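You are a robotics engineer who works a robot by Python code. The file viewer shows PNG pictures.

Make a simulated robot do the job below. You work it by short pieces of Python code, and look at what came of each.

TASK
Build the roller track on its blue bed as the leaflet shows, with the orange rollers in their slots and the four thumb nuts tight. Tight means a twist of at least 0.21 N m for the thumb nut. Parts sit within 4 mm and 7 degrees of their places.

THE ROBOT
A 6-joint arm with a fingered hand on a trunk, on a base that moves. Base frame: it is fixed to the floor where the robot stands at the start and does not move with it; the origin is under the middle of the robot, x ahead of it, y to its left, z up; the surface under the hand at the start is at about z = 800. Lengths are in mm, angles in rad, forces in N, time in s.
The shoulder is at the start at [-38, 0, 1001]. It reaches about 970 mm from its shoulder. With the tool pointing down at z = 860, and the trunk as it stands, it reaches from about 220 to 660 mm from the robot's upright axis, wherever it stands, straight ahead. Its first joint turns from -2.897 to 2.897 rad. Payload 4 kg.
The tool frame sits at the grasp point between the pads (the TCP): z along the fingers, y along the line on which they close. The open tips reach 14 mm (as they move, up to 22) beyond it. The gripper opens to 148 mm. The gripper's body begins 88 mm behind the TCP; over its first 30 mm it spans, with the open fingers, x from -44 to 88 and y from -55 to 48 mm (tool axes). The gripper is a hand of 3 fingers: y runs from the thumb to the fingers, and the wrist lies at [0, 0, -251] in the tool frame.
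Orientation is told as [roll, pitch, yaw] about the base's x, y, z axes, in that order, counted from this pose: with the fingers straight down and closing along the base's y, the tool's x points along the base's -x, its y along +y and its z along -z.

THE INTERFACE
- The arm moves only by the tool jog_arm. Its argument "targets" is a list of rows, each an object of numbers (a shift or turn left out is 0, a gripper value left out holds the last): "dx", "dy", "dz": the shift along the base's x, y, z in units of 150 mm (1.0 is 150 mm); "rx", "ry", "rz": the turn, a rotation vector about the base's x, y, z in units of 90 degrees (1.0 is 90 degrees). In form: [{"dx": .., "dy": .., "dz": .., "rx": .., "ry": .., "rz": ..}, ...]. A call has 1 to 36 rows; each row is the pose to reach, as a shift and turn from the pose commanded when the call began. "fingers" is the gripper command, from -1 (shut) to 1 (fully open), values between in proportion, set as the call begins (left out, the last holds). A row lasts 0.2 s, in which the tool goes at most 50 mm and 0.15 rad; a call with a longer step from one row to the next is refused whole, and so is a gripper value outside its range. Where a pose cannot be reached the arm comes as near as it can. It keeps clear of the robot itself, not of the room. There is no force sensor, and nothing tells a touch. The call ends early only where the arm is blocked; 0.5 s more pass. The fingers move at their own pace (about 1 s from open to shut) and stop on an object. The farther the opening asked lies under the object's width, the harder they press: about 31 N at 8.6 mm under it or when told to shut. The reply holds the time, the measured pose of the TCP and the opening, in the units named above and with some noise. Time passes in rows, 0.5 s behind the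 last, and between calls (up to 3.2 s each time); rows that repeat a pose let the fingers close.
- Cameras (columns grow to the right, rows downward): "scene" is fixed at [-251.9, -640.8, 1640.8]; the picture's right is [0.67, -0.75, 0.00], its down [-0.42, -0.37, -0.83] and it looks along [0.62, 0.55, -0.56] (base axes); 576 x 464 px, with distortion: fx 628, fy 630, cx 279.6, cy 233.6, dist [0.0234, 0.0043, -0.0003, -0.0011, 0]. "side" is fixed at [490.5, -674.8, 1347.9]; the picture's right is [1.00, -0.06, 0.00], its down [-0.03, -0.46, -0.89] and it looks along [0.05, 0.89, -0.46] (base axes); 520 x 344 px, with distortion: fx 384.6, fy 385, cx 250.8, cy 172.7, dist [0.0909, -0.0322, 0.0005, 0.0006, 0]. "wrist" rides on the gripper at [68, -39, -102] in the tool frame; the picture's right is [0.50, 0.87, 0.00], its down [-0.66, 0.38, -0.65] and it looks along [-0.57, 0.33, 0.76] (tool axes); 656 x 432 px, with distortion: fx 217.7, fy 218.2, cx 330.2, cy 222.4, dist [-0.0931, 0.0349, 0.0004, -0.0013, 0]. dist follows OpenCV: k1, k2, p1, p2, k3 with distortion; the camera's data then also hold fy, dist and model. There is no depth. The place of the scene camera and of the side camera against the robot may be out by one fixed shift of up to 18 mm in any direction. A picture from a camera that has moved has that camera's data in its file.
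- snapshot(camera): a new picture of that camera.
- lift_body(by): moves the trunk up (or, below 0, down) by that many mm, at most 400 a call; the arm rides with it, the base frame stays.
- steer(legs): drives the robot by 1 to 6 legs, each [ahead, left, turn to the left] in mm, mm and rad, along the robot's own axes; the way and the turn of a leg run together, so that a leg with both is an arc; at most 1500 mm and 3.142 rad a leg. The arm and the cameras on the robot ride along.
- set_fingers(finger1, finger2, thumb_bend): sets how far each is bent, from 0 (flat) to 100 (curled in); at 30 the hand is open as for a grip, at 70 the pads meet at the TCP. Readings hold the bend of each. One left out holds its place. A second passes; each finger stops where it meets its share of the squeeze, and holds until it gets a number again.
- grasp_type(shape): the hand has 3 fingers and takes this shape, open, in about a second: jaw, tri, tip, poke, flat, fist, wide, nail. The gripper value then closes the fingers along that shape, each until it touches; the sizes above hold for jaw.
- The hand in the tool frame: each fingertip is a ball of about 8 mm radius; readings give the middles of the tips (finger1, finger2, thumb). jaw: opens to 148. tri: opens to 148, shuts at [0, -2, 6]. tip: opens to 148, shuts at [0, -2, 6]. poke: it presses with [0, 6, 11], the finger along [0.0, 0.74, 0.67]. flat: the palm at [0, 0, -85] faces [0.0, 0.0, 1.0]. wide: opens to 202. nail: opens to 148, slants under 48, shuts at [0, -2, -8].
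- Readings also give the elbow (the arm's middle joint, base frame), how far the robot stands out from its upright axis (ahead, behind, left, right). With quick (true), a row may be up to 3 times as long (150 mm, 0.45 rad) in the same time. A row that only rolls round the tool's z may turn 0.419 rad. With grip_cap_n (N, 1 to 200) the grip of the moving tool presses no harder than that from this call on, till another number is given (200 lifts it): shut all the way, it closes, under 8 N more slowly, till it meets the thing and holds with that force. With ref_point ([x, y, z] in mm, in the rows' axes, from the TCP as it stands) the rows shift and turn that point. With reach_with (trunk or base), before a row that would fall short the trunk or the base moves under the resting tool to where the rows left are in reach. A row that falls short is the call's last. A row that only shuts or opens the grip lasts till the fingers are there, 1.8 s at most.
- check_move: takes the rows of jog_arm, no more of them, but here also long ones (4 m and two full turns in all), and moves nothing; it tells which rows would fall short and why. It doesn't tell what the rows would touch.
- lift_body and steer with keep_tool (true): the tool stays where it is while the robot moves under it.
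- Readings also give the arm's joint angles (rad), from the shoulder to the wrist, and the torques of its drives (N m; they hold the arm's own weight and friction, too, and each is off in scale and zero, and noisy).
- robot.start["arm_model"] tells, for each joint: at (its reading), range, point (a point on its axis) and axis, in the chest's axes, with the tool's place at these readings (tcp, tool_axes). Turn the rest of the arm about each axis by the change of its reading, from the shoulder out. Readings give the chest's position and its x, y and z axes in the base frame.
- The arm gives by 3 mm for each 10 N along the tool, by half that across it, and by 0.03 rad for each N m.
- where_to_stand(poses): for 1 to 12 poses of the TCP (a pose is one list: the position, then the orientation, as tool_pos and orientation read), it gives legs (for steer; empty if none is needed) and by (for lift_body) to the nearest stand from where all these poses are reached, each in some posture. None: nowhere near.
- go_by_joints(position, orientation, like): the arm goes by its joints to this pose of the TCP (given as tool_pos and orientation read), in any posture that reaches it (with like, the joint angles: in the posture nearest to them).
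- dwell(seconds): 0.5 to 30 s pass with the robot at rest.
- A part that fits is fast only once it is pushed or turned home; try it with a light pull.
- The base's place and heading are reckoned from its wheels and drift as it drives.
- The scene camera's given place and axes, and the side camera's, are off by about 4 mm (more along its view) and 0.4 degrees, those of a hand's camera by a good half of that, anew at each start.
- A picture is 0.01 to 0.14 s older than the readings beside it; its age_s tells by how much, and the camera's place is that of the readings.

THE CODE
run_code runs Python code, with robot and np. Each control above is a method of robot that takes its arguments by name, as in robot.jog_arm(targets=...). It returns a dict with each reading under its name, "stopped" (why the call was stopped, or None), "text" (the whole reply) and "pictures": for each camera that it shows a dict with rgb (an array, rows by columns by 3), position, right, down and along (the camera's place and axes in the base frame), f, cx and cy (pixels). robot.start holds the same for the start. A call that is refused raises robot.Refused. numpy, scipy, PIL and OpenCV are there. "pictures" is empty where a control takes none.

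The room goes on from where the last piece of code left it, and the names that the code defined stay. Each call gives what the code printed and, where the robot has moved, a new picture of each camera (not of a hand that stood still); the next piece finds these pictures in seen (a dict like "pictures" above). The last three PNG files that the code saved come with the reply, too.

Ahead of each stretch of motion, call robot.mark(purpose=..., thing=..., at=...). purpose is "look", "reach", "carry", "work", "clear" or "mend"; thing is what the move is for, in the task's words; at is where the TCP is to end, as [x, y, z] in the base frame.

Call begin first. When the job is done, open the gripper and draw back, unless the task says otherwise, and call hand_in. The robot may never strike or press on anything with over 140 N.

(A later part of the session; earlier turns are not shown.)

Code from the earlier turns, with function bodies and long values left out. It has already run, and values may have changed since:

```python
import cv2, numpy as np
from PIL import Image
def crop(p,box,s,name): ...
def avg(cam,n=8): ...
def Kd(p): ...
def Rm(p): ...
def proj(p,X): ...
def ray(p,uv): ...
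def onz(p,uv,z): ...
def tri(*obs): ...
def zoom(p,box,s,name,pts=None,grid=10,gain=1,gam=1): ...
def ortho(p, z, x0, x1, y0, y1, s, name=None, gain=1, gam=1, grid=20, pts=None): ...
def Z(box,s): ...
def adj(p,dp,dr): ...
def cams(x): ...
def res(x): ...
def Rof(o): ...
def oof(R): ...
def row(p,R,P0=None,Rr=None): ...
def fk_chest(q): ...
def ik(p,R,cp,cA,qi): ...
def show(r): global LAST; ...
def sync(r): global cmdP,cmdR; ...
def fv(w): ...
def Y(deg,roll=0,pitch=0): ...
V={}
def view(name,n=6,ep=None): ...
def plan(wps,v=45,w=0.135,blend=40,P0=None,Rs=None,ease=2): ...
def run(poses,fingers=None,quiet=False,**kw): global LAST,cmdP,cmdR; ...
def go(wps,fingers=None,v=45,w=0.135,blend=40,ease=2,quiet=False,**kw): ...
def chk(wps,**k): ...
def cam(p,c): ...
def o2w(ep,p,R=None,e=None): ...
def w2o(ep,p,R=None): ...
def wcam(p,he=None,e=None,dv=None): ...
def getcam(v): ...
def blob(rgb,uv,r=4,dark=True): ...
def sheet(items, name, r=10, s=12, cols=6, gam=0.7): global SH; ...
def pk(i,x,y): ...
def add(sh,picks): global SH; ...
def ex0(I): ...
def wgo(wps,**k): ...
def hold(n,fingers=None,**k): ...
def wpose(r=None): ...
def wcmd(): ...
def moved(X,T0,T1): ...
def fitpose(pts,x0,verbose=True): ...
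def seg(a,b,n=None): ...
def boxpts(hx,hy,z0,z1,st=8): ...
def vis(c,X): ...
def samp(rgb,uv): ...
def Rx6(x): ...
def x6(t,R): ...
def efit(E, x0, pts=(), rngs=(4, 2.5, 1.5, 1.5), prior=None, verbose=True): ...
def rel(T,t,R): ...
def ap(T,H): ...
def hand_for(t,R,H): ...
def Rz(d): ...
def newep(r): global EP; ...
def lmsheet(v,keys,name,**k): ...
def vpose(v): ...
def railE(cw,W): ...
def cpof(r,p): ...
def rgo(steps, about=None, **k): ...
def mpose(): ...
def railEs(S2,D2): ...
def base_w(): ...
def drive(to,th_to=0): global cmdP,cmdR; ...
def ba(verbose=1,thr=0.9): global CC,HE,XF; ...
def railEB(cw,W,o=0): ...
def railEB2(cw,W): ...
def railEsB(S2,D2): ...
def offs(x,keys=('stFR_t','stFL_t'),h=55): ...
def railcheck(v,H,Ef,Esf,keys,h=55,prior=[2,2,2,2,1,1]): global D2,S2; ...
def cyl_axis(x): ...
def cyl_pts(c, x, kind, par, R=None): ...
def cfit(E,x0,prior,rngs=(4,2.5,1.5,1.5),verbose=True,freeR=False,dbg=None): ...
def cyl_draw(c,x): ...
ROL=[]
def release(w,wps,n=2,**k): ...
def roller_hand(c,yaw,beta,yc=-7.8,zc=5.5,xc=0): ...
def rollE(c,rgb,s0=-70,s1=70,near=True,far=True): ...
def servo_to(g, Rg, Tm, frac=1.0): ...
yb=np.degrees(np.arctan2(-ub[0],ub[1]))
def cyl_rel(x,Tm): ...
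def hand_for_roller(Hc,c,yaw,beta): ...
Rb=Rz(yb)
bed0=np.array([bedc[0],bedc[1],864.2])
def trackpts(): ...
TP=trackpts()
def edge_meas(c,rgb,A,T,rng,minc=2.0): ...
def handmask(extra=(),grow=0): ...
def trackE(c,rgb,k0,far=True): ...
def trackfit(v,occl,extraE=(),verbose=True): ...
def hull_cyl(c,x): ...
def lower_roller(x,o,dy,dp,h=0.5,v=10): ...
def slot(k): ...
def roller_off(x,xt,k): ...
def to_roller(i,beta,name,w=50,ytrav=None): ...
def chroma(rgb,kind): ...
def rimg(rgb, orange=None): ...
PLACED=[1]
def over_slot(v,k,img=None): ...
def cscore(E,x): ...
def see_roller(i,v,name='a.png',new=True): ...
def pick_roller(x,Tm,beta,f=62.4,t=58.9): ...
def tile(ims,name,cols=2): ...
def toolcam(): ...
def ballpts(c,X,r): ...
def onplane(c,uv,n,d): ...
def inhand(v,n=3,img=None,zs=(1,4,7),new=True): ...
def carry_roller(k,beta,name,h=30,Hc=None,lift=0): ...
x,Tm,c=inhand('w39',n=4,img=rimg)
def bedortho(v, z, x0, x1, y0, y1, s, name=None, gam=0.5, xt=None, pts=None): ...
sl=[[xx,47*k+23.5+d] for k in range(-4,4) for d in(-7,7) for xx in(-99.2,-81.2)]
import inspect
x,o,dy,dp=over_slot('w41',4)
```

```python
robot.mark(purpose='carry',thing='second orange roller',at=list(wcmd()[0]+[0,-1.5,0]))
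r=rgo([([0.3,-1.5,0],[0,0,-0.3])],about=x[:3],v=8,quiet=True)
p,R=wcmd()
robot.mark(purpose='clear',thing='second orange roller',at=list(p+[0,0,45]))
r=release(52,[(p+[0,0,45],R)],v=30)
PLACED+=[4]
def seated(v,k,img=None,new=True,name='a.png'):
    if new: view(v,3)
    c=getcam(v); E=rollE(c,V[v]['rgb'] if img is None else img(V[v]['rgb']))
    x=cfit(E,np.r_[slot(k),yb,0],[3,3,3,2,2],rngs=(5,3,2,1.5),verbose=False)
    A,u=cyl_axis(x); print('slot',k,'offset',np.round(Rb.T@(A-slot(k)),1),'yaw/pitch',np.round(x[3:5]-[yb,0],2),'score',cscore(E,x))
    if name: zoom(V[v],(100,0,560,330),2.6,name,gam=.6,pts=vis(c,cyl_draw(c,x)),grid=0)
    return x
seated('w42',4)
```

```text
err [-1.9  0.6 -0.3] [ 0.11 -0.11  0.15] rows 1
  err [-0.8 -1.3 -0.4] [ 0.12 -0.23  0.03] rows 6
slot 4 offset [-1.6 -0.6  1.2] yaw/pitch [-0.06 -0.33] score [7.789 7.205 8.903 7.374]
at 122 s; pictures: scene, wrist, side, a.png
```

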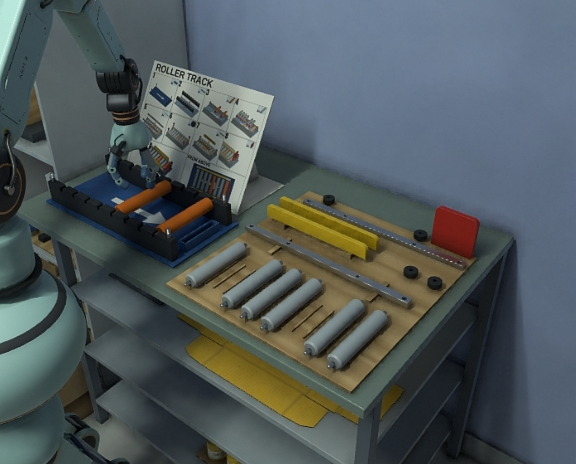

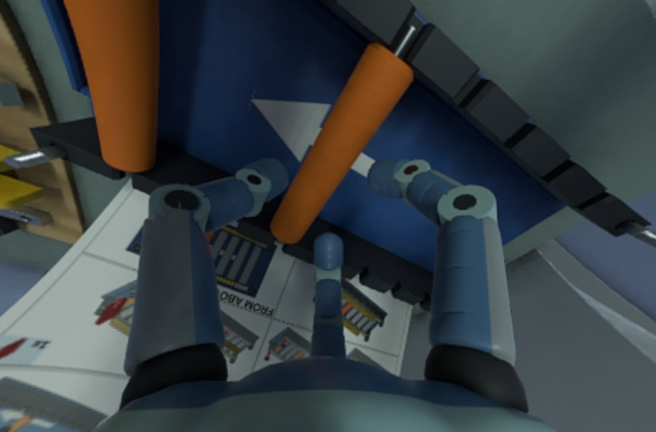

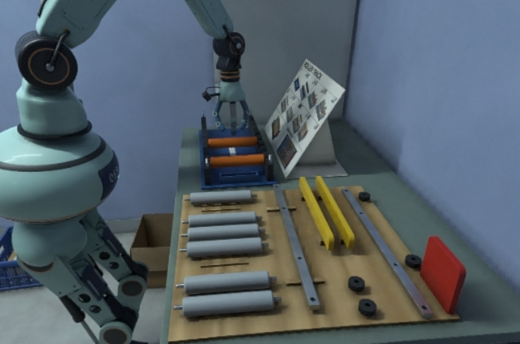

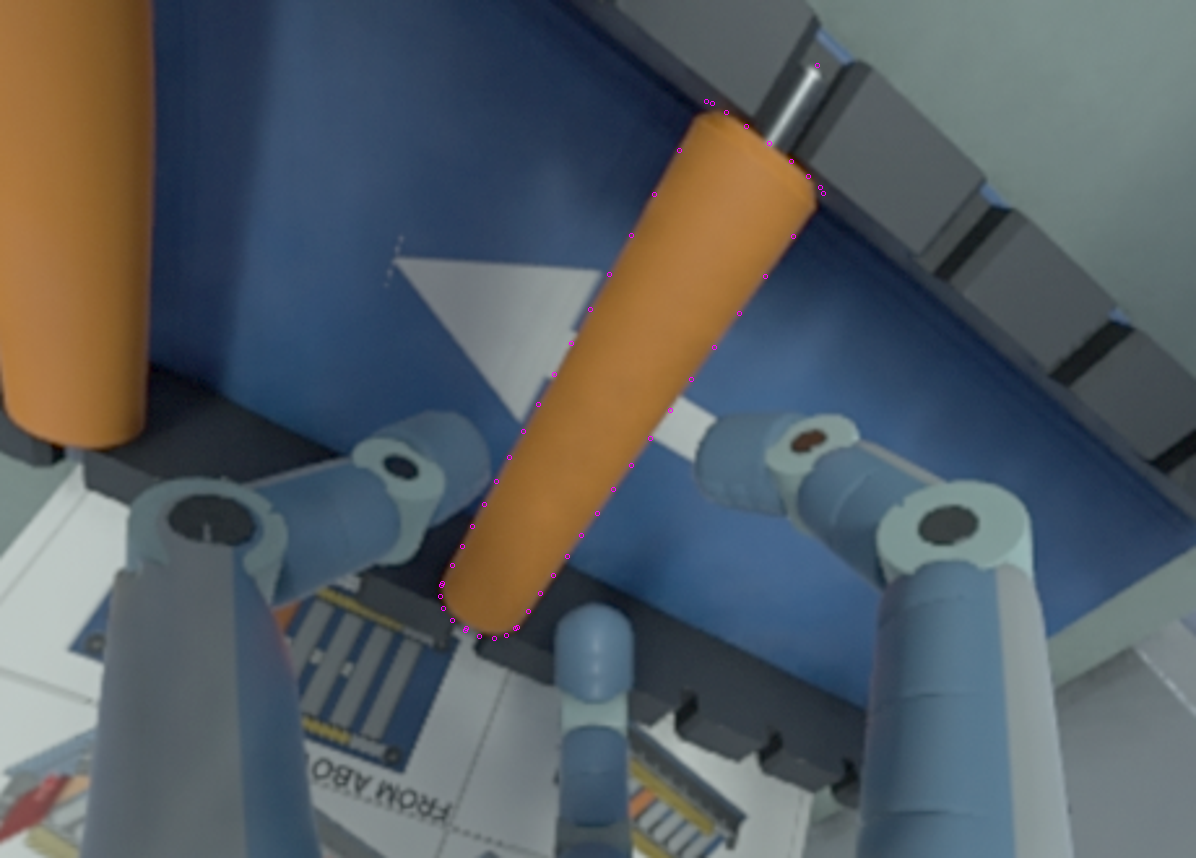

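```python
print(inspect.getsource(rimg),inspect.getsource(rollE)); print({i:np.round(ROL[i],1) for i in range(8)})
def to_grey(i,beta,w,rel_first=False,up=48):
    g,Rg=roller_hand(np.r_[ROL[i][:2],824.2],2.6,beta,yc=-8,zc=2.3); hv=g+[0,0,40]; p,R=wcmd()
    wp=[]
    if rel_first:
        wp=[(p+[0,0,up],R)]
    z=max(p[2]+(up if rel_first else 0),905)
    wp+=[([0.5*(p[0]+hv[0]),max(min(p[1]-30,290),hv[1]+60),z],Rg)]
    if 290-hv[1]>130: wp+=[([hv[0]+2,hv[1]+45,893],Rg)]
    wp+=[(hv,Rg)]
    robot.mark(purpose='reach',thing='grey roller',at=list(g))
    return wgo(wp,fingers=w,v=44,blend=20)
r=to_grey(0,5,50)
xr,Tm=see_roller(0,'w43')
```

```text
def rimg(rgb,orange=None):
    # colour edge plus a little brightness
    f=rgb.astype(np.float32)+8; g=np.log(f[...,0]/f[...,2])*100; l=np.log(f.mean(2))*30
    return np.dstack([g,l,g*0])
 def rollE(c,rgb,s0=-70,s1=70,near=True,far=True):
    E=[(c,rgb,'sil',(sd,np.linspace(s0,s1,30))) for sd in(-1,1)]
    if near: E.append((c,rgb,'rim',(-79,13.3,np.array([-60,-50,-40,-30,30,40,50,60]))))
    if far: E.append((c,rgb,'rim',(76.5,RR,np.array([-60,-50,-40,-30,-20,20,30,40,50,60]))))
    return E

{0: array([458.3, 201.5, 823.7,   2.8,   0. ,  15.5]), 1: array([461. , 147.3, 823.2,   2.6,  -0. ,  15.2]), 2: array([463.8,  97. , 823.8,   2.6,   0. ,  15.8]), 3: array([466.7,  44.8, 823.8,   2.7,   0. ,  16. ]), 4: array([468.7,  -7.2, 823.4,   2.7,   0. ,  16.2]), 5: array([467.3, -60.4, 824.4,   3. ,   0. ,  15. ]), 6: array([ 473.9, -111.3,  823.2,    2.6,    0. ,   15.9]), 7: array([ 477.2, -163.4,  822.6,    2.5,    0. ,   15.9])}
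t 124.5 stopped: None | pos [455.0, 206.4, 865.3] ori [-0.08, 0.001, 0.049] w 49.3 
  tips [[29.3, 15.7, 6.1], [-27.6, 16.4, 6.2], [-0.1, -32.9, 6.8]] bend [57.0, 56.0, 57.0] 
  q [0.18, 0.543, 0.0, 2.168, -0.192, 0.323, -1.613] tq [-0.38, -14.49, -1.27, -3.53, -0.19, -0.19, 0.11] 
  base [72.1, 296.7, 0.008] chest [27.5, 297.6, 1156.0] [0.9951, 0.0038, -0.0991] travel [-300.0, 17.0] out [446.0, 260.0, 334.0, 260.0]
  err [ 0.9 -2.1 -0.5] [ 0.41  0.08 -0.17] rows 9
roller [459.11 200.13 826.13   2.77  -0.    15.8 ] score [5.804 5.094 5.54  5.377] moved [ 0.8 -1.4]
at 124 s; pictures: scene, wrist, side, a.png
```

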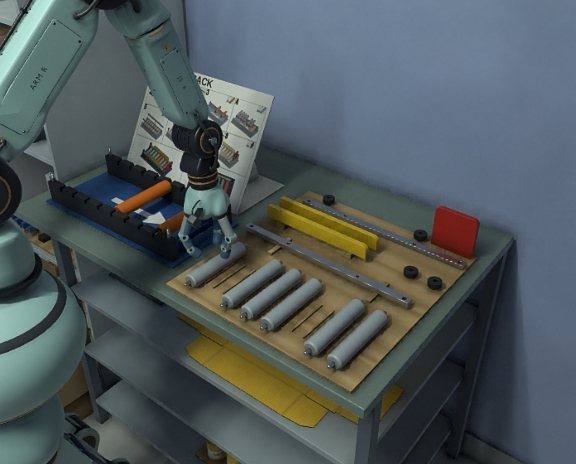

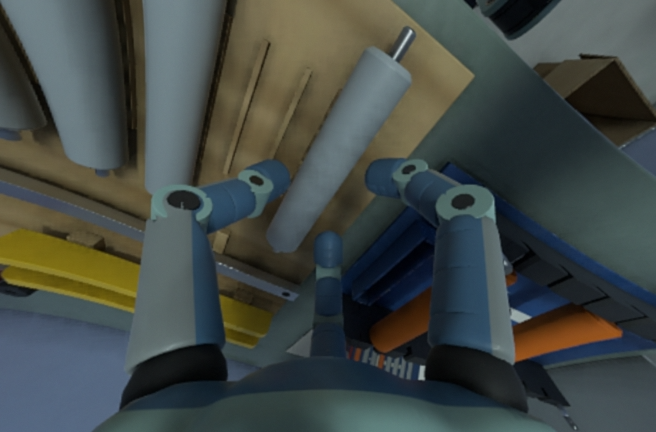

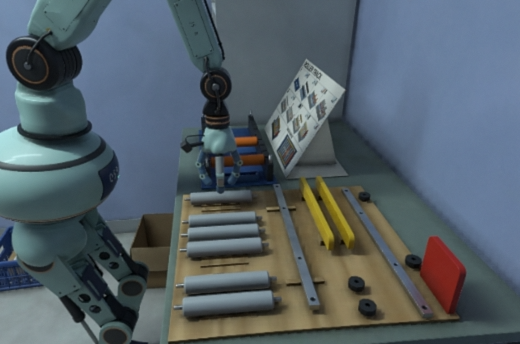

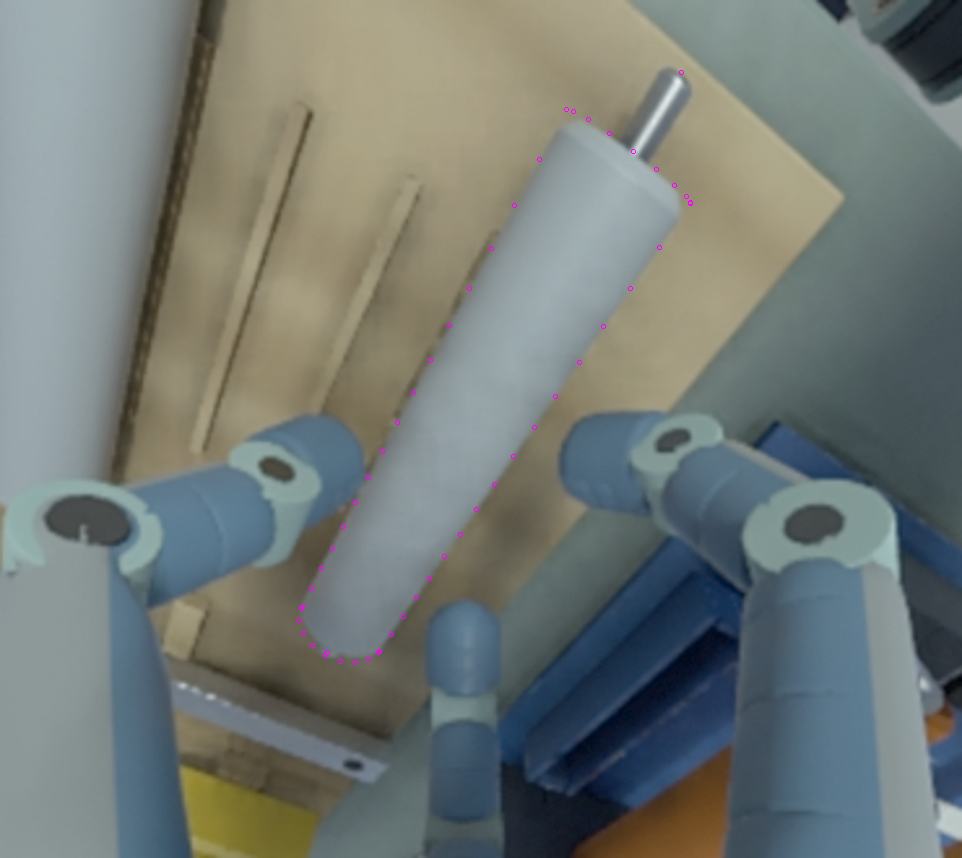

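```python
def grab(c,yaw,beta,Tm,frac=0.7):
    g,Rg=roller_hand(np.r_[c[:2],824.2],yaw,beta,yc=-8,zc=2.3)
    g2,R2=servo_to(g,Rg,Tm,frac)
    robot.mark(purpose='reach',thing='grey roller',at=list(g))
    wgo([(g2+[0,0,24],R2),(g2,R2)],v=18,blend=4,quiet=True)
    r=hold(3,fingers=42); return r
def carry_grey(k,beta,h=28,Hc=None,z0=22):
    Hc=Hc or (np.array([-0.3,-8.2,2.0]),np.array([-1.,0,0.008]))
    ph,Rh=hand_for_roller(Hc,slot(k)+[0,0,h],yb,beta); p,R=wcmd()
    robot.mark(purpose='carry',thing='grey roller',at=list(ph-[0,0,h]))
    wp=[(p+[0,0,z0],R)] if z0 else []
    y1=min(p[1]+90,250)
    wp+=[([p[0]+(ph[0]-p[0])*.3,y1,920],R),([ph[0]+2,ph[1]-25,922 if k<4 else 912],Rh),(ph,Rh)]
    return wgo(wp,v=42,blend=20)
r=grab(np.array([459,200.7]),2.7,5,Tm)
x,Tm,c=inhand('w44',img=rimg)
zoom(V['w44'],(150,0,520,330),2.6,'a.png',gam=.6,pts=vis(c,cyl_draw(c,x)),grid=0)
hh=Tm[1].T@(x[:3]-Tm[0])
if abs(hh[1]+8)<2.5 and hh[2]<5 and r['gripper_width']>41:
    r=carry_grey(2,14,Hc=(hh,np.array([-1.,0,0.008])))
    x,o,dy,dp=over_slot('w45',2,img=rimg)
```

```text
err [ 0.2 -0.1 -1.5] [ 0.19 -0.1   0.17] rows 4
t 127.0 stopped: None | pos [453.3, 207.8, 825.2] ori [-0.087, -0.002, 0.056] w 40.6 
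  tips [[21.2, 13.2, 5.4], [-19.7, 12.8, 4.9], [-0.5, -29.1, 6.2]] bend [61.0, 62.0, 59.0] 
  q [0.169, 0.649, 0.0, 2.159, -0.311, 0.223, -1.489] tq [0.03, -16.18, -1.26, -3.14, -0.21, -0.1, 0.13] 
  base [72.1, 296.7, 0.008] chest [27.6, 297.6, 1156.0] [0.9951, 0.0038, -0.0993] travel [-300.0, 17.0] out [441.0, 260.0, 334.0, 260.0]
  err [-0.7 -1.1 -0.5] [ 0.19 -0.1   0.06] rows 3
roller [457.9 202.5 829.4   1.2  -2.4] in hand [-1.  -8.9 -4.1] [-1.5  2.8] score [5.426 4.958 5.601 5.752]
at 127 s; pictures: scene, wrist, side, a.png
```

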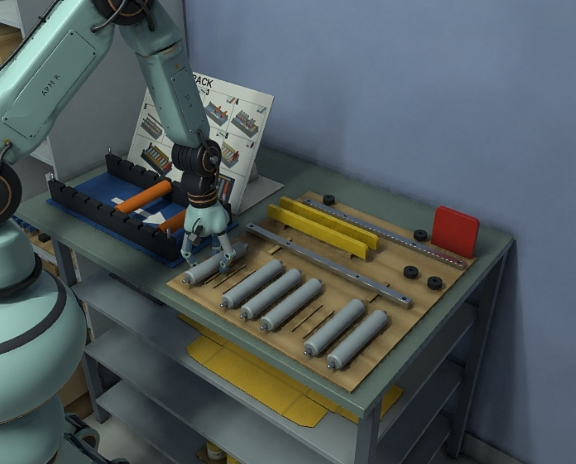

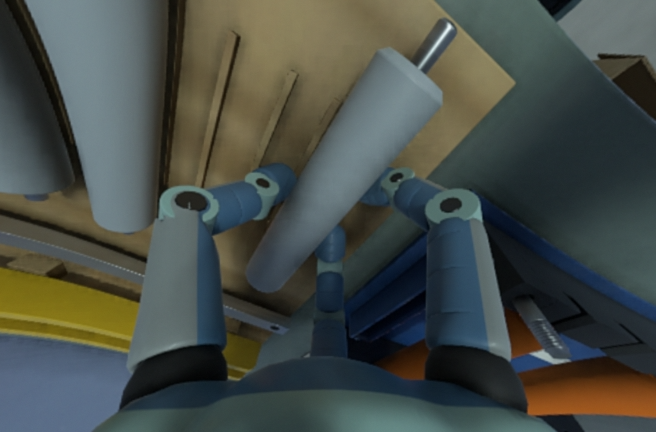

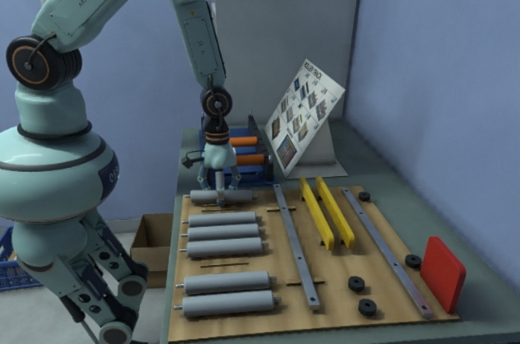

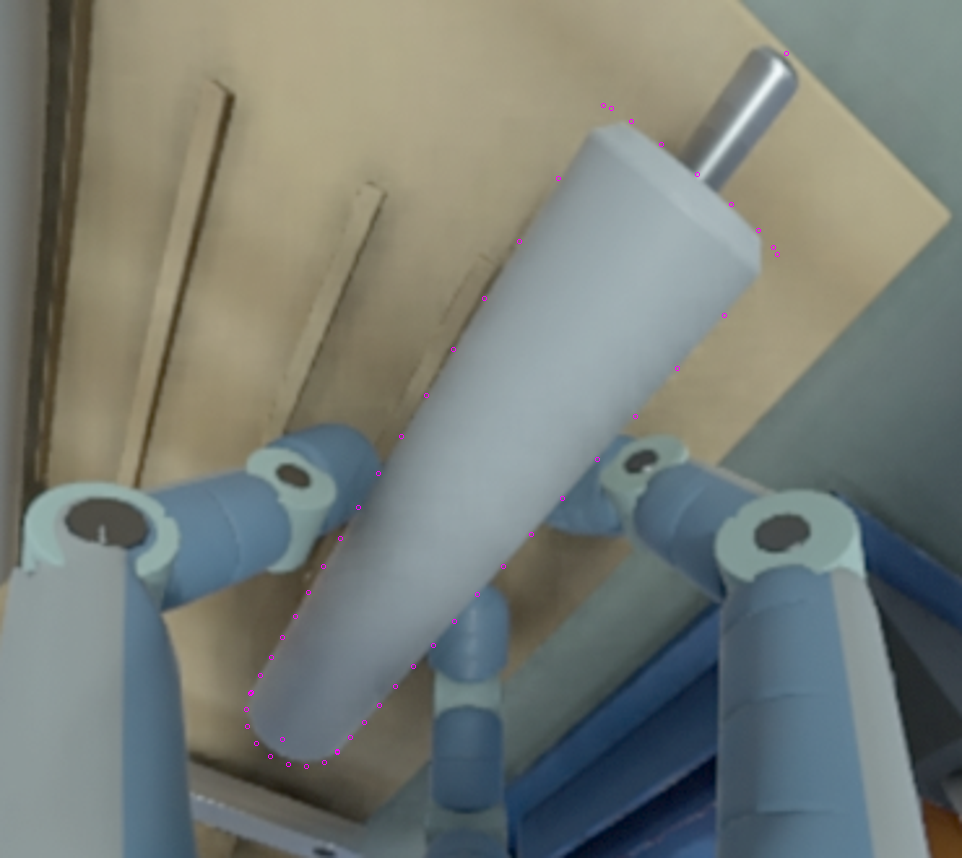

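```python
p,R=wcmd()
robot.mark(purpose='carry',thing='grey roller',at=list(slot(2)+[0,8,0]))
r=wgo([(p+[0,0,24],R)],v=18)
x,Tm,c=inhand('w45',zs=(-6,-3,0),img=rimg)
x,Tm,c=inhand('w45',zs=(-6,-3,0),new=False)
zoom(V['w45'],(150,0,520,330),2.6,'a.png',gam=.6,pts=vis(c,cyl_draw(c,x)),grid=0)
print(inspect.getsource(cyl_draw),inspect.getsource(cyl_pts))
```

```text
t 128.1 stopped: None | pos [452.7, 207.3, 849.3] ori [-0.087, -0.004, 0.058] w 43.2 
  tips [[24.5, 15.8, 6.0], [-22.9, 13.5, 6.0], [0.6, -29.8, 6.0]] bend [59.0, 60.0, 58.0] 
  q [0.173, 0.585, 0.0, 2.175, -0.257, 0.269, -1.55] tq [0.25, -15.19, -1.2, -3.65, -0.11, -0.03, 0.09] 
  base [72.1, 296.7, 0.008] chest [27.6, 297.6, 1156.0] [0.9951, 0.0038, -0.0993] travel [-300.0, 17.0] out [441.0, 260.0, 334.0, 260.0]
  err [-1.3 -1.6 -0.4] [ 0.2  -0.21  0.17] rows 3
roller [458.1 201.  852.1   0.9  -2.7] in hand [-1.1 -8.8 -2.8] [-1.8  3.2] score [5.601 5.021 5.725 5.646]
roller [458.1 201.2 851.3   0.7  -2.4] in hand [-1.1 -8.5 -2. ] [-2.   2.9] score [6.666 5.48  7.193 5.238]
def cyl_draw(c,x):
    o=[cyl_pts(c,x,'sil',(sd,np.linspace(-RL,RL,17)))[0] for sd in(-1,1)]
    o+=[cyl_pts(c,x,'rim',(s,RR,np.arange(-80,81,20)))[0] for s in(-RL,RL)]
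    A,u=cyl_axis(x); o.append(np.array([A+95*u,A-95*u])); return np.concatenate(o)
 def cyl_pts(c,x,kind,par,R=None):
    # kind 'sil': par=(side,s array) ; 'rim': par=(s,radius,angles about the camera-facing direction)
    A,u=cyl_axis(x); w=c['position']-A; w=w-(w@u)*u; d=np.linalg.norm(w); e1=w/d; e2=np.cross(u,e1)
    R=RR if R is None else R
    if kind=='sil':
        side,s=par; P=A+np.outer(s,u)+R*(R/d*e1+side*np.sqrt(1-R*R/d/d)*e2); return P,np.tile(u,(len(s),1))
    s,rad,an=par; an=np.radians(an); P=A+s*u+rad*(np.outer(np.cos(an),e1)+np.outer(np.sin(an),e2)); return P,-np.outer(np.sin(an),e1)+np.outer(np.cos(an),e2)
at 128 s; pictures: scene, wrist, side, a.png
```

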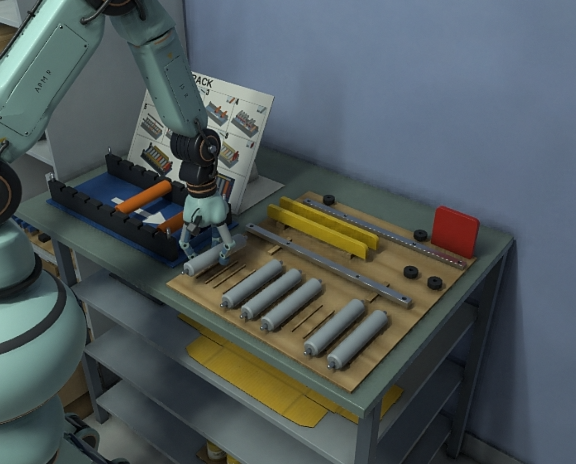

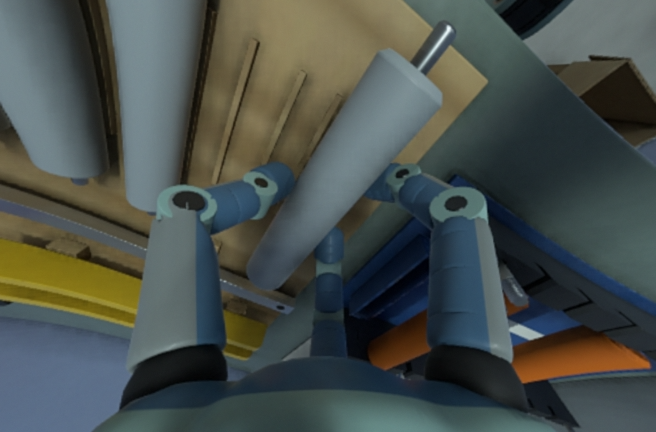

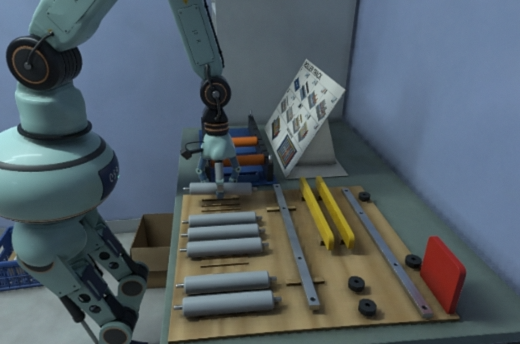

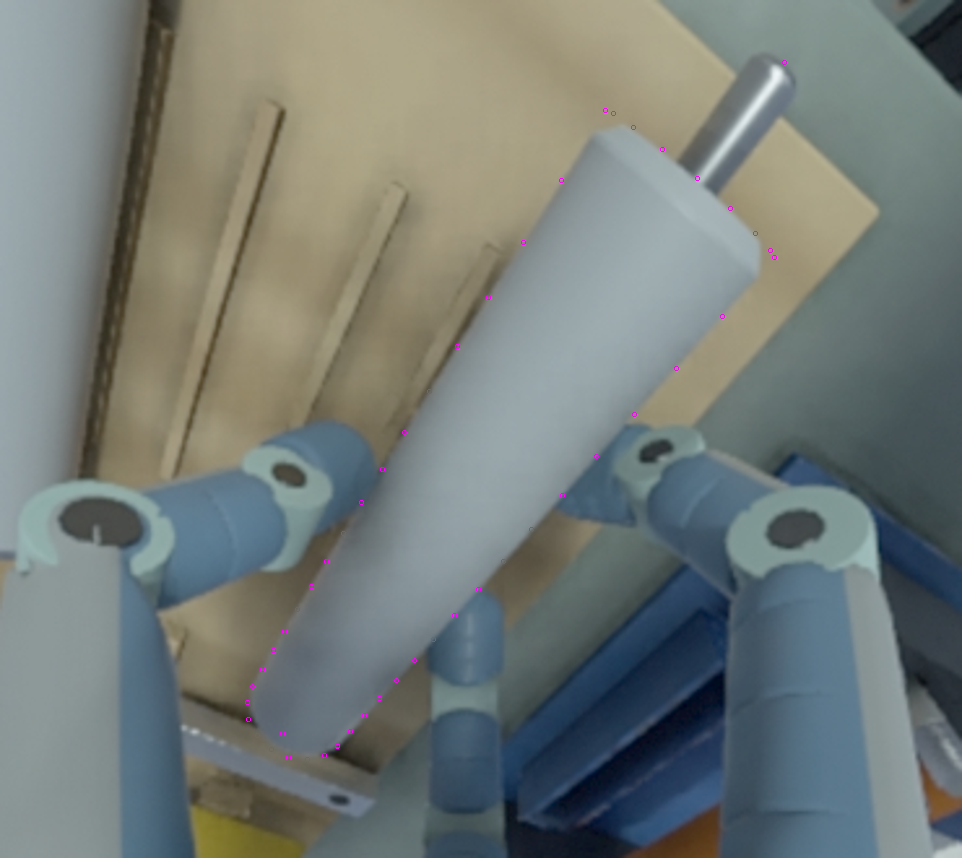

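```python
def Hof(x,Tm):
    A,u=cyl_axis(x); return (Tm[1].T@(A-Tm[0]),Tm[1].T@u)
Hc=Hof(x,Tm); print(Hc)
r=carry_grey(2,12,Hc=Hc,z0=0)
def over_slot2(v,k,Hc,img=None,new=True):
    if new: view(v,4)
    c=getcam(v); Tm=vpose(v); E=rollE(c,V[v]['rgb'] if img is None else img(V[v]['rgb'])); best=None
    for dz in(-2,0,2):
      for dx in(-1.5,1.5):
        A=Tm[0]+Tm[1]@(Hc[0]+[dx,0,dz]); u=Tm[1]@Hc[1]
        x=cfit(E,np.r_[A,np.degrees(np.arctan2(u[1],u[0])),np.degrees(np.arcsin(u[2]))],[2,1.5,2,1.5,1.5],rngs=(4,2.5,1.5,1.5),verbose=False); s=cscore(E,x)
        if best is None or s.sum()>best[0]: best=(s.sum(),x,s)
    x=best[1]; H=Hof(x,Tm); print('roller',np.round(x[:5],1),'in hand',np.round(H[0],1),np.round(np.degrees(H[1][1:]),1),'score',best[2])
    occ=hull_cyl(c,x)
    for j in PLACED: occ+=[q for q in hull_cyl(c,np.r_[slot(j),yb,0])[:1] if len(q)>2]
    y0=47*(k-4.5)
    xt=trackfit(v,occ,[([81.2,min(y0+100,130),-54.6],[81.2,min(y0+190,210),-54.6])])
    print('track shift',np.round(Rb.T@(xt[:3]-bed0),1)); 
    o,dy,dp=roller_off(x,xt,k); print('plain:',end=' '); roller_off(x,np.r_[bed0,0,0,yb],k)
    zoom(V[v],(150,0,656,380),2.6,'a.png',gam=.5,pts=np.r_[vis(c,cyl_draw(c,x)),vis(c,TP@Rx6(xt).T+xt[:3])],grid=0)
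    return x,o,dy,dp
x,o,dy,dp=over_slot2('w46',2,Hc)
```

```text
(array([-1.08 , -8.541, -1.984]), array([-0.998, -0.035,  0.051]))
t 130.3 stopped: None | pos [494.3, 407.3, 881.1] ori [-0.211, -0.042, 0.127] w 41.5 
  tips [[23.9, 15.2, 5.6], [-22.7, 13.7, 5.0], [0.6, -29.8, 6.0]] bend [59.0, 60.0, 59.0] 
  q [-0.361, 0.588, 0.0, 2.007, -0.52, 0.52, -0.869] tq [-0.34, -16.91, -1.16, -4.09, -0.23, -0.03, 0.1] 
  base [72.1, 296.7, 0.008] chest [27.6, 297.8, 1156.0] [0.9951, 0.0038, -0.0993] travel [-300.0, 17.0] out [480.0, 260.0, 334.0, 260.0]
  err [-2.2 -1.4  0.1] [-0.04  0.03  0.01] rows 9
roller [502.8 401.7 884.4   4.9  -0.7] in hand [-1.  -8.6 -2. ] [-1.5  3.6] score [7.008 6.806 8.605 6.539]
pose [494.13 518.43 864.89   0.14   0.13   4.46] sd [0.05 0.11 0.09 0.07 0.08 0.03]
 edges [0, 0, 0, (6, -0.1), (21, 0.0), (4, 0.0), (17, -0.0), 0, (15, 0.0), (7, 0.2), 0, (6, -0.1), 0, 0, (11, 0.0), (11, -0.1), (13, -0.0), (3, 0.2), (4, 0.0)]
track shift [-0.5 -0.6  0.7]
offset from slot [-0.5  0.5 27.3] yaw 0.43 pitch -0.56
plain: offset from slot [-0.7 -0.1 27.7] yaw 0.55 pitch -0.70
at 130 s; pictures: scene, wrist, side, a.png
```

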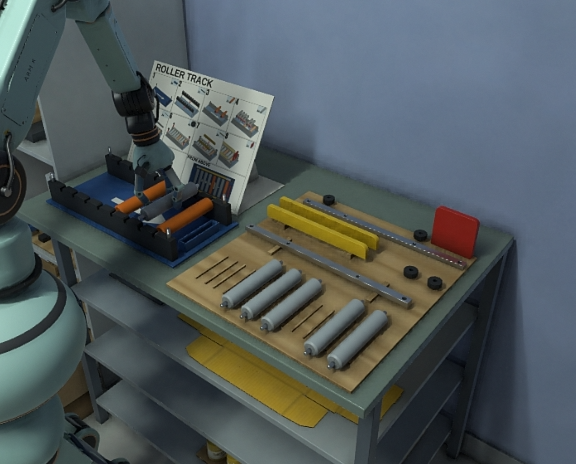

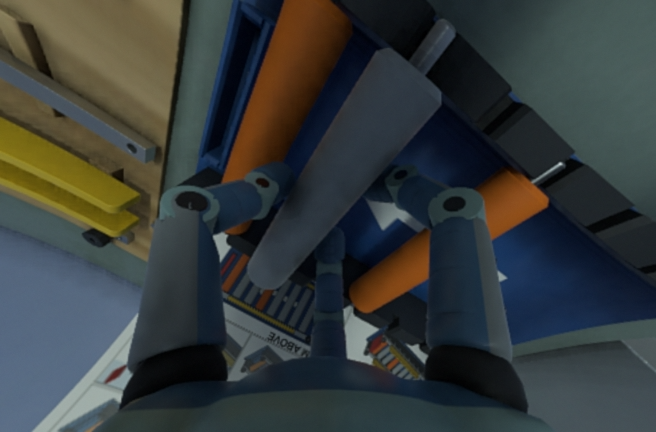

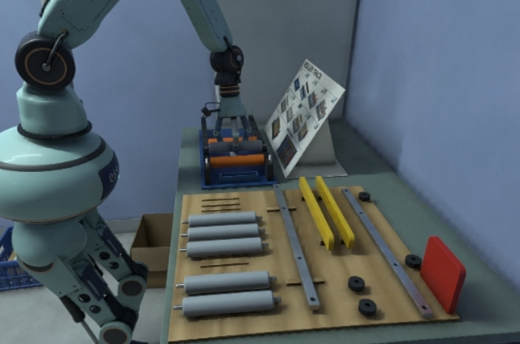

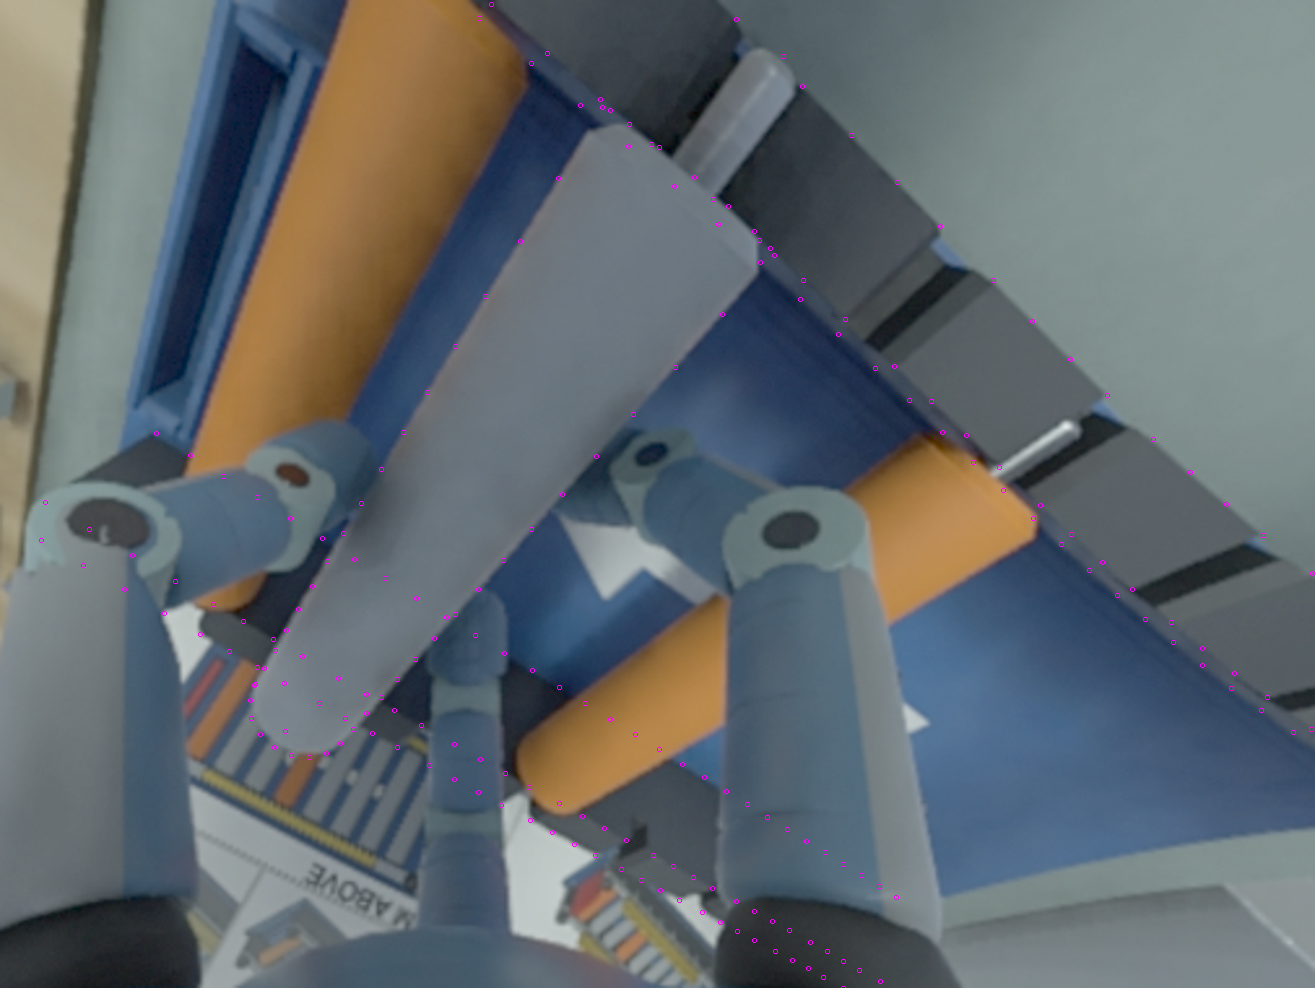

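```python
robot.mark(purpose='carry',thing='grey roller',at=list(wcmd()[0]+[0,0,-22]))
r=lower_roller(x,o+[0,0.5,0],dy,dp,h=5.5)
Hc=Hof(x,vpose('w46'))
x,o,dy,dp=over_slot2('w47',2,Hc)
```

```text
t 131.6 stopped: None | pos [495.6, 408.7, 858.9] ori [-0.203, -0.05, 0.12] w 41.6 
  tips [[23.9, 15.2, 5.6], [-23.4, 13.8, 6.0], [0.6, -29.8, 6.0]] bend [59.0, 60.0, 59.0] 
  q [-0.356, 0.637, 0.0, 2.005, -0.564, 0.471, -0.813] tq [-1.4, -16.99, -1.17, -3.96, -0.4, -0.05, 0.15] 
  base [72.1, 296.7, 0.008] chest [27.6, 297.6, 1156.0] [0.9951, 0.0038, -0.0992] travel [-300.0, 17.0] out [481.0, 260.0, 334.0, 260.0]
  err [-1.5  0.9 -0.3] [0.43 0.2  0.06] rows 4
roller [502.6 402.7 862.1   4.4   0.6] in hand [-0.8 -8.7 -1.7] [-1.6  2.8] score [7.339 6.17  5.563 8.247]
pose [494.23 517.45 865.52   0.92  -0.09   4.45] sd [0.06 0.12 0.1  0.08 0.1  0.03]
 edges [0, 0, 0, (6, 0.1), (27, 0.0), (7, -0.2), (22, 0.0), 0, 0, (7, 0.1), 0, (6, -0.5), 0, 0, (16, -0.0), (17, 0.1), (6, -1.1), 0, (2, 0.4)]
track shift [-0.5 -1.5  1.3]
offset from slot [-0.5  2.4  3.8] yaw -0.03 pitch 1.48
plain: offset from slot [-0.8  0.9  5.4] yaw 0.09 pitch 0.56
at 132 s; pictures: scene, wrist, side, a.png
```

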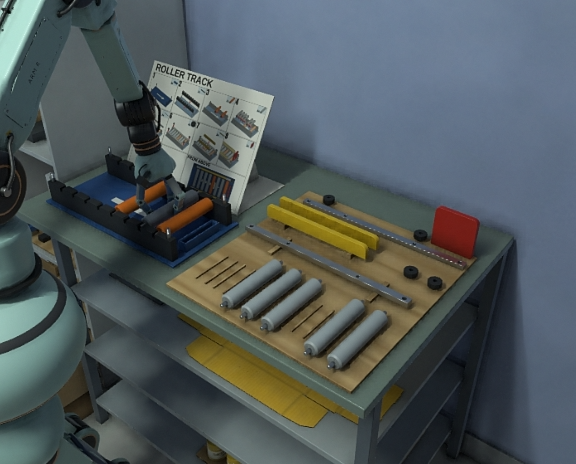

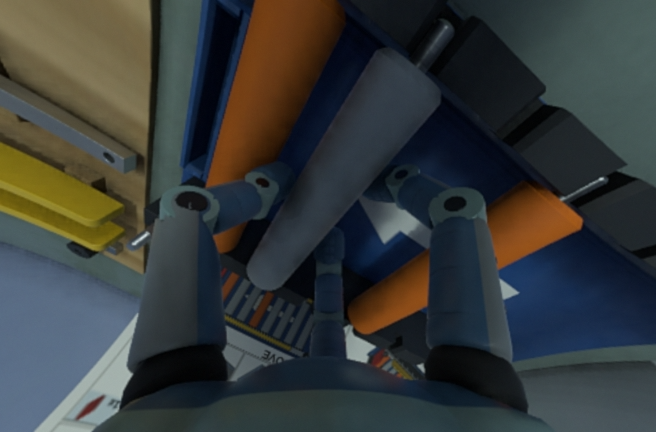

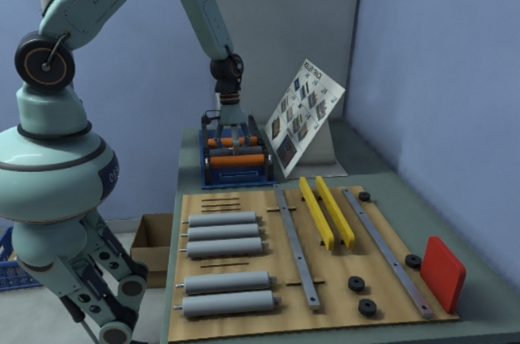

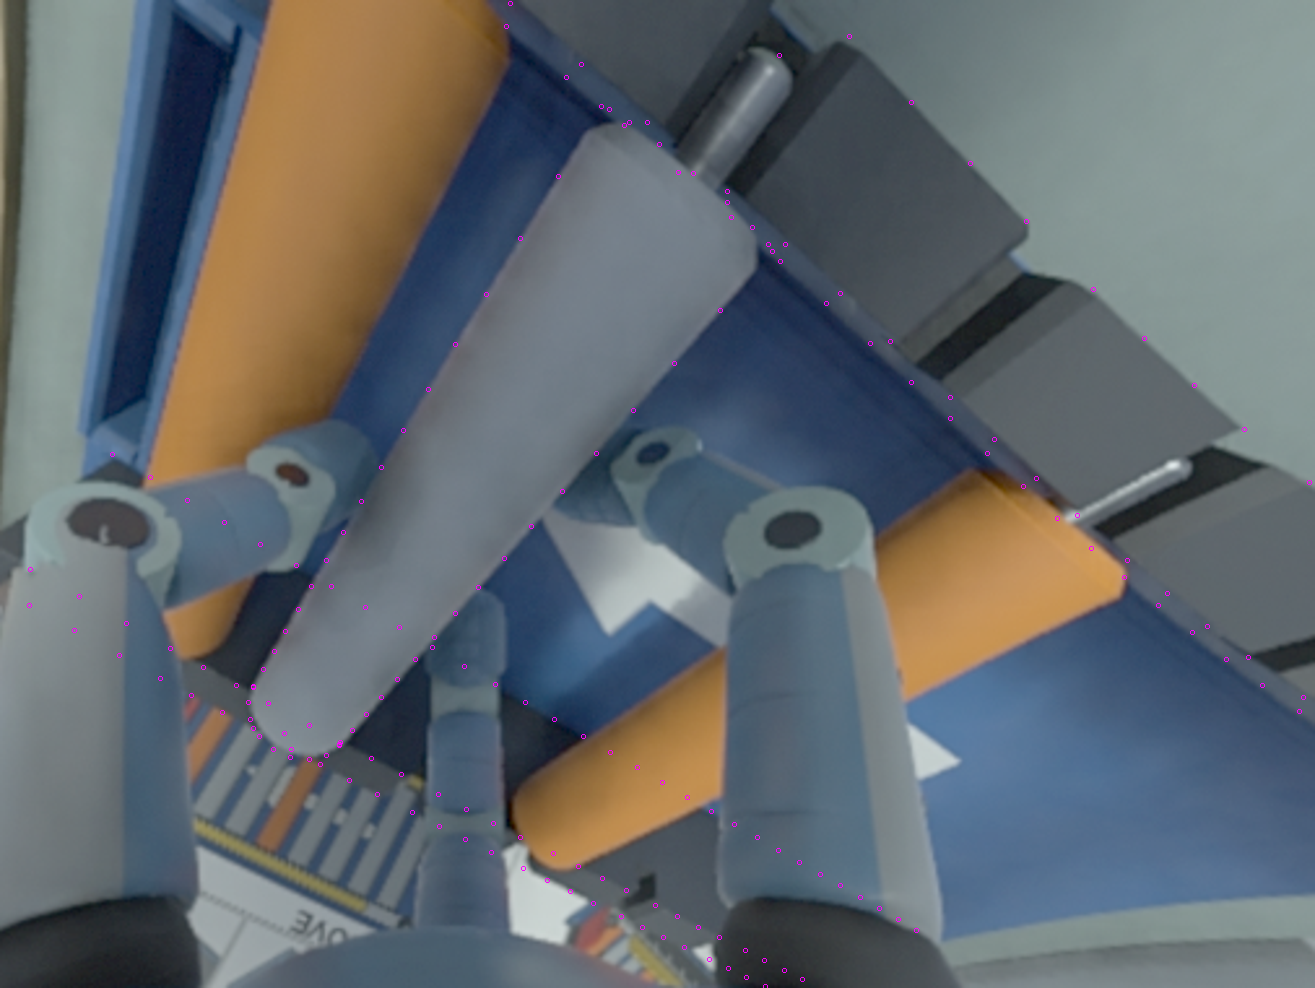

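```python
def let_go(k,v,up=42):
    p,R=wcmd()
    robot.mark(purpose='clear',thing='grey roller',at=list(p+[0,0,up]))
    r=robot.set_fingers(finger1=53,finger2=53); print(r['stopped'],r['bend'],r['fingertips'])
    r=wgo([(p+[0,1,12],R),(p+[0,1,up],R)],v=26,blend=4,quiet=True)
    PLACED.append(k)
    return seated(v,k)
xs=let_go(2,'w48')
```

```text
None [52.0, 53.0, 59.0] [[34.6, 21.2, 5.1], [-32.4, 20.1, 5.7], [0.6, -29.8, 6.0]]
  err [-0.7 -0.2 -0.6] [ 0.36  0.25 -0.06] rows 4
slot 2 offset [-0.7 -0.7  1.1] yaw/pitch [-0.15 -1.26] score [7.588 5.467 4.917 8.401]
at 134 s; pictures: scene, wrist, side, a.png
```

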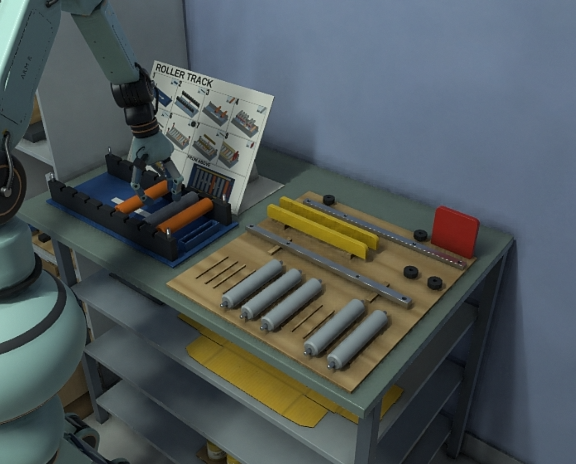

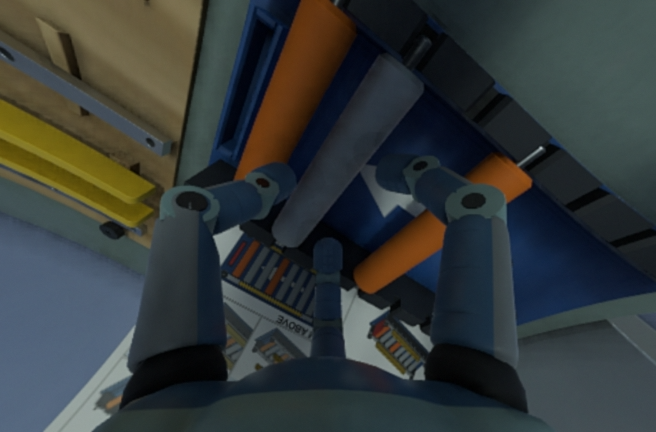

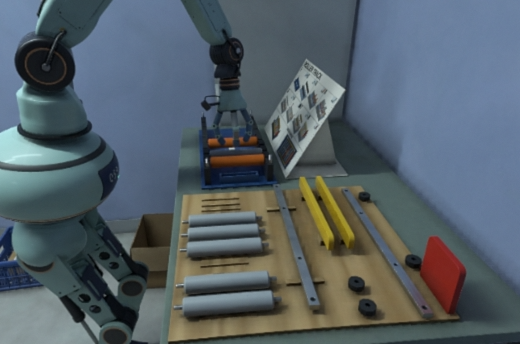

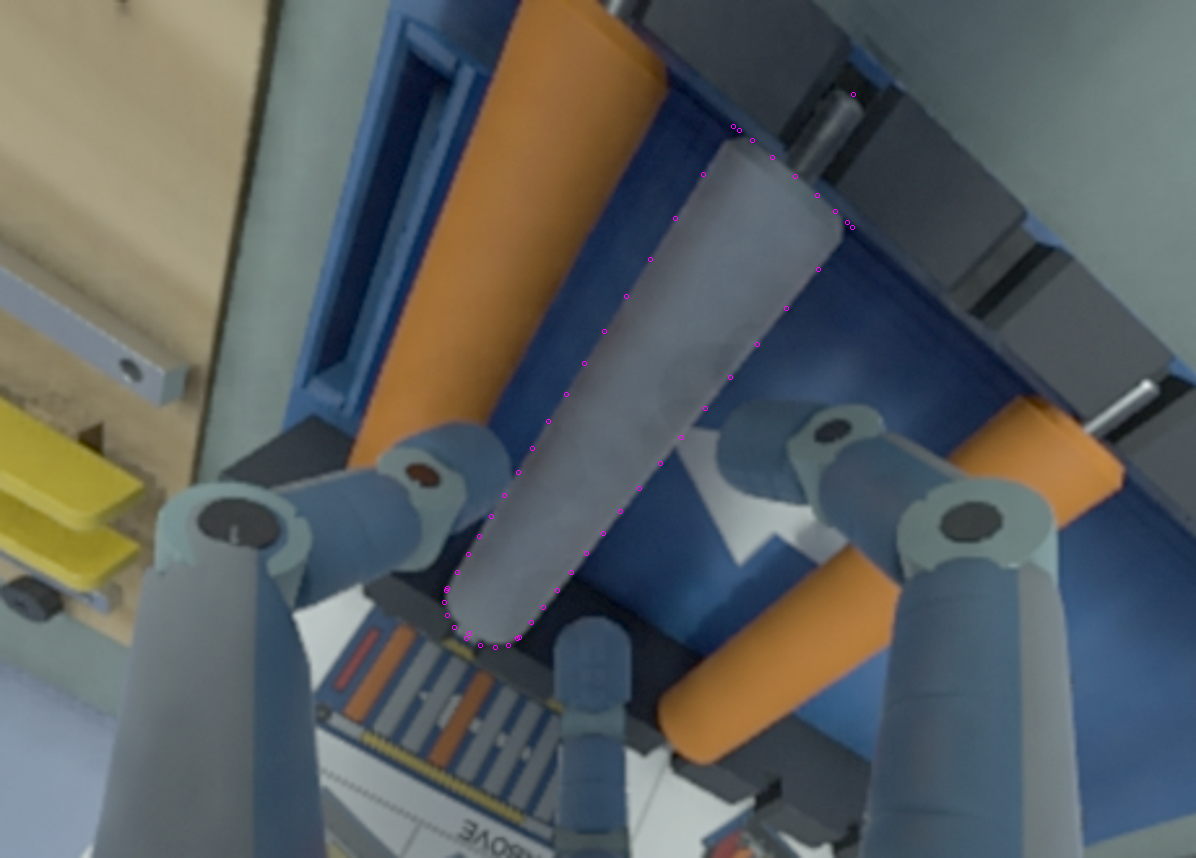

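```python
ZC=825.3
def grab(c,yaw,beta,Tm,frac=0.7,wclose=42):
    g,Rg=roller_hand(np.r_[c[:2],ZC],yaw,beta,yc=-8,zc=2.3)
    g2,R2=servo_to(g,Rg,Tm,frac); g2[2]=g[2]+0.5
    robot.mark(purpose='reach',thing='grey roller',at=list(g))
    wgo([(g2+[0,0,24],R2),(g2,R2)],v=18,blend=4,quiet=True)
    r=hold(3,fingers=wclose); return r
r=to_grey(2,6,48)
xr,Tm=see_roller(2,'w49')
print(Tm[0],wcmd()[0])
```

```text
t 136.1 stopped: None | pos [457.9, 105.1, 864.2] ori [-0.102, 0.004, 0.051] w 47.0 
  tips [[28.9, 15.9, 5.9], [-27.4, 16.1, 5.8], [0.1, -32.1, 6.0]] bend [57.0, 57.0, 58.0] 
  q [0.396, 0.593, 0.0, 2.063, -0.162, 0.358, -1.862] tq [-0.08, -16.19, -1.31, -3.64, -0.24, -0.19, 0.12] 
  base [72.1, 296.7, 0.008] chest [27.6, 297.5, 1156.0] [0.9951, 0.0038, -0.0992] travel [-300.0, 17.0] out [450.0, 260.0, 334.0, 262.0]
  err [-2.4  1.  -1.5] [ 0.14  0.24 -0.05] rows 10
roller [463.75  97.15 826.96   2.73  -0.    15.8 ] score [5.655 5.111 5.396 5.632] moved [-0.1  0.1]
[462.147 106.751 864.724] [463.45  105.223 865.651]
at 136 s; pictures: scene, wrist, side, a.png
```

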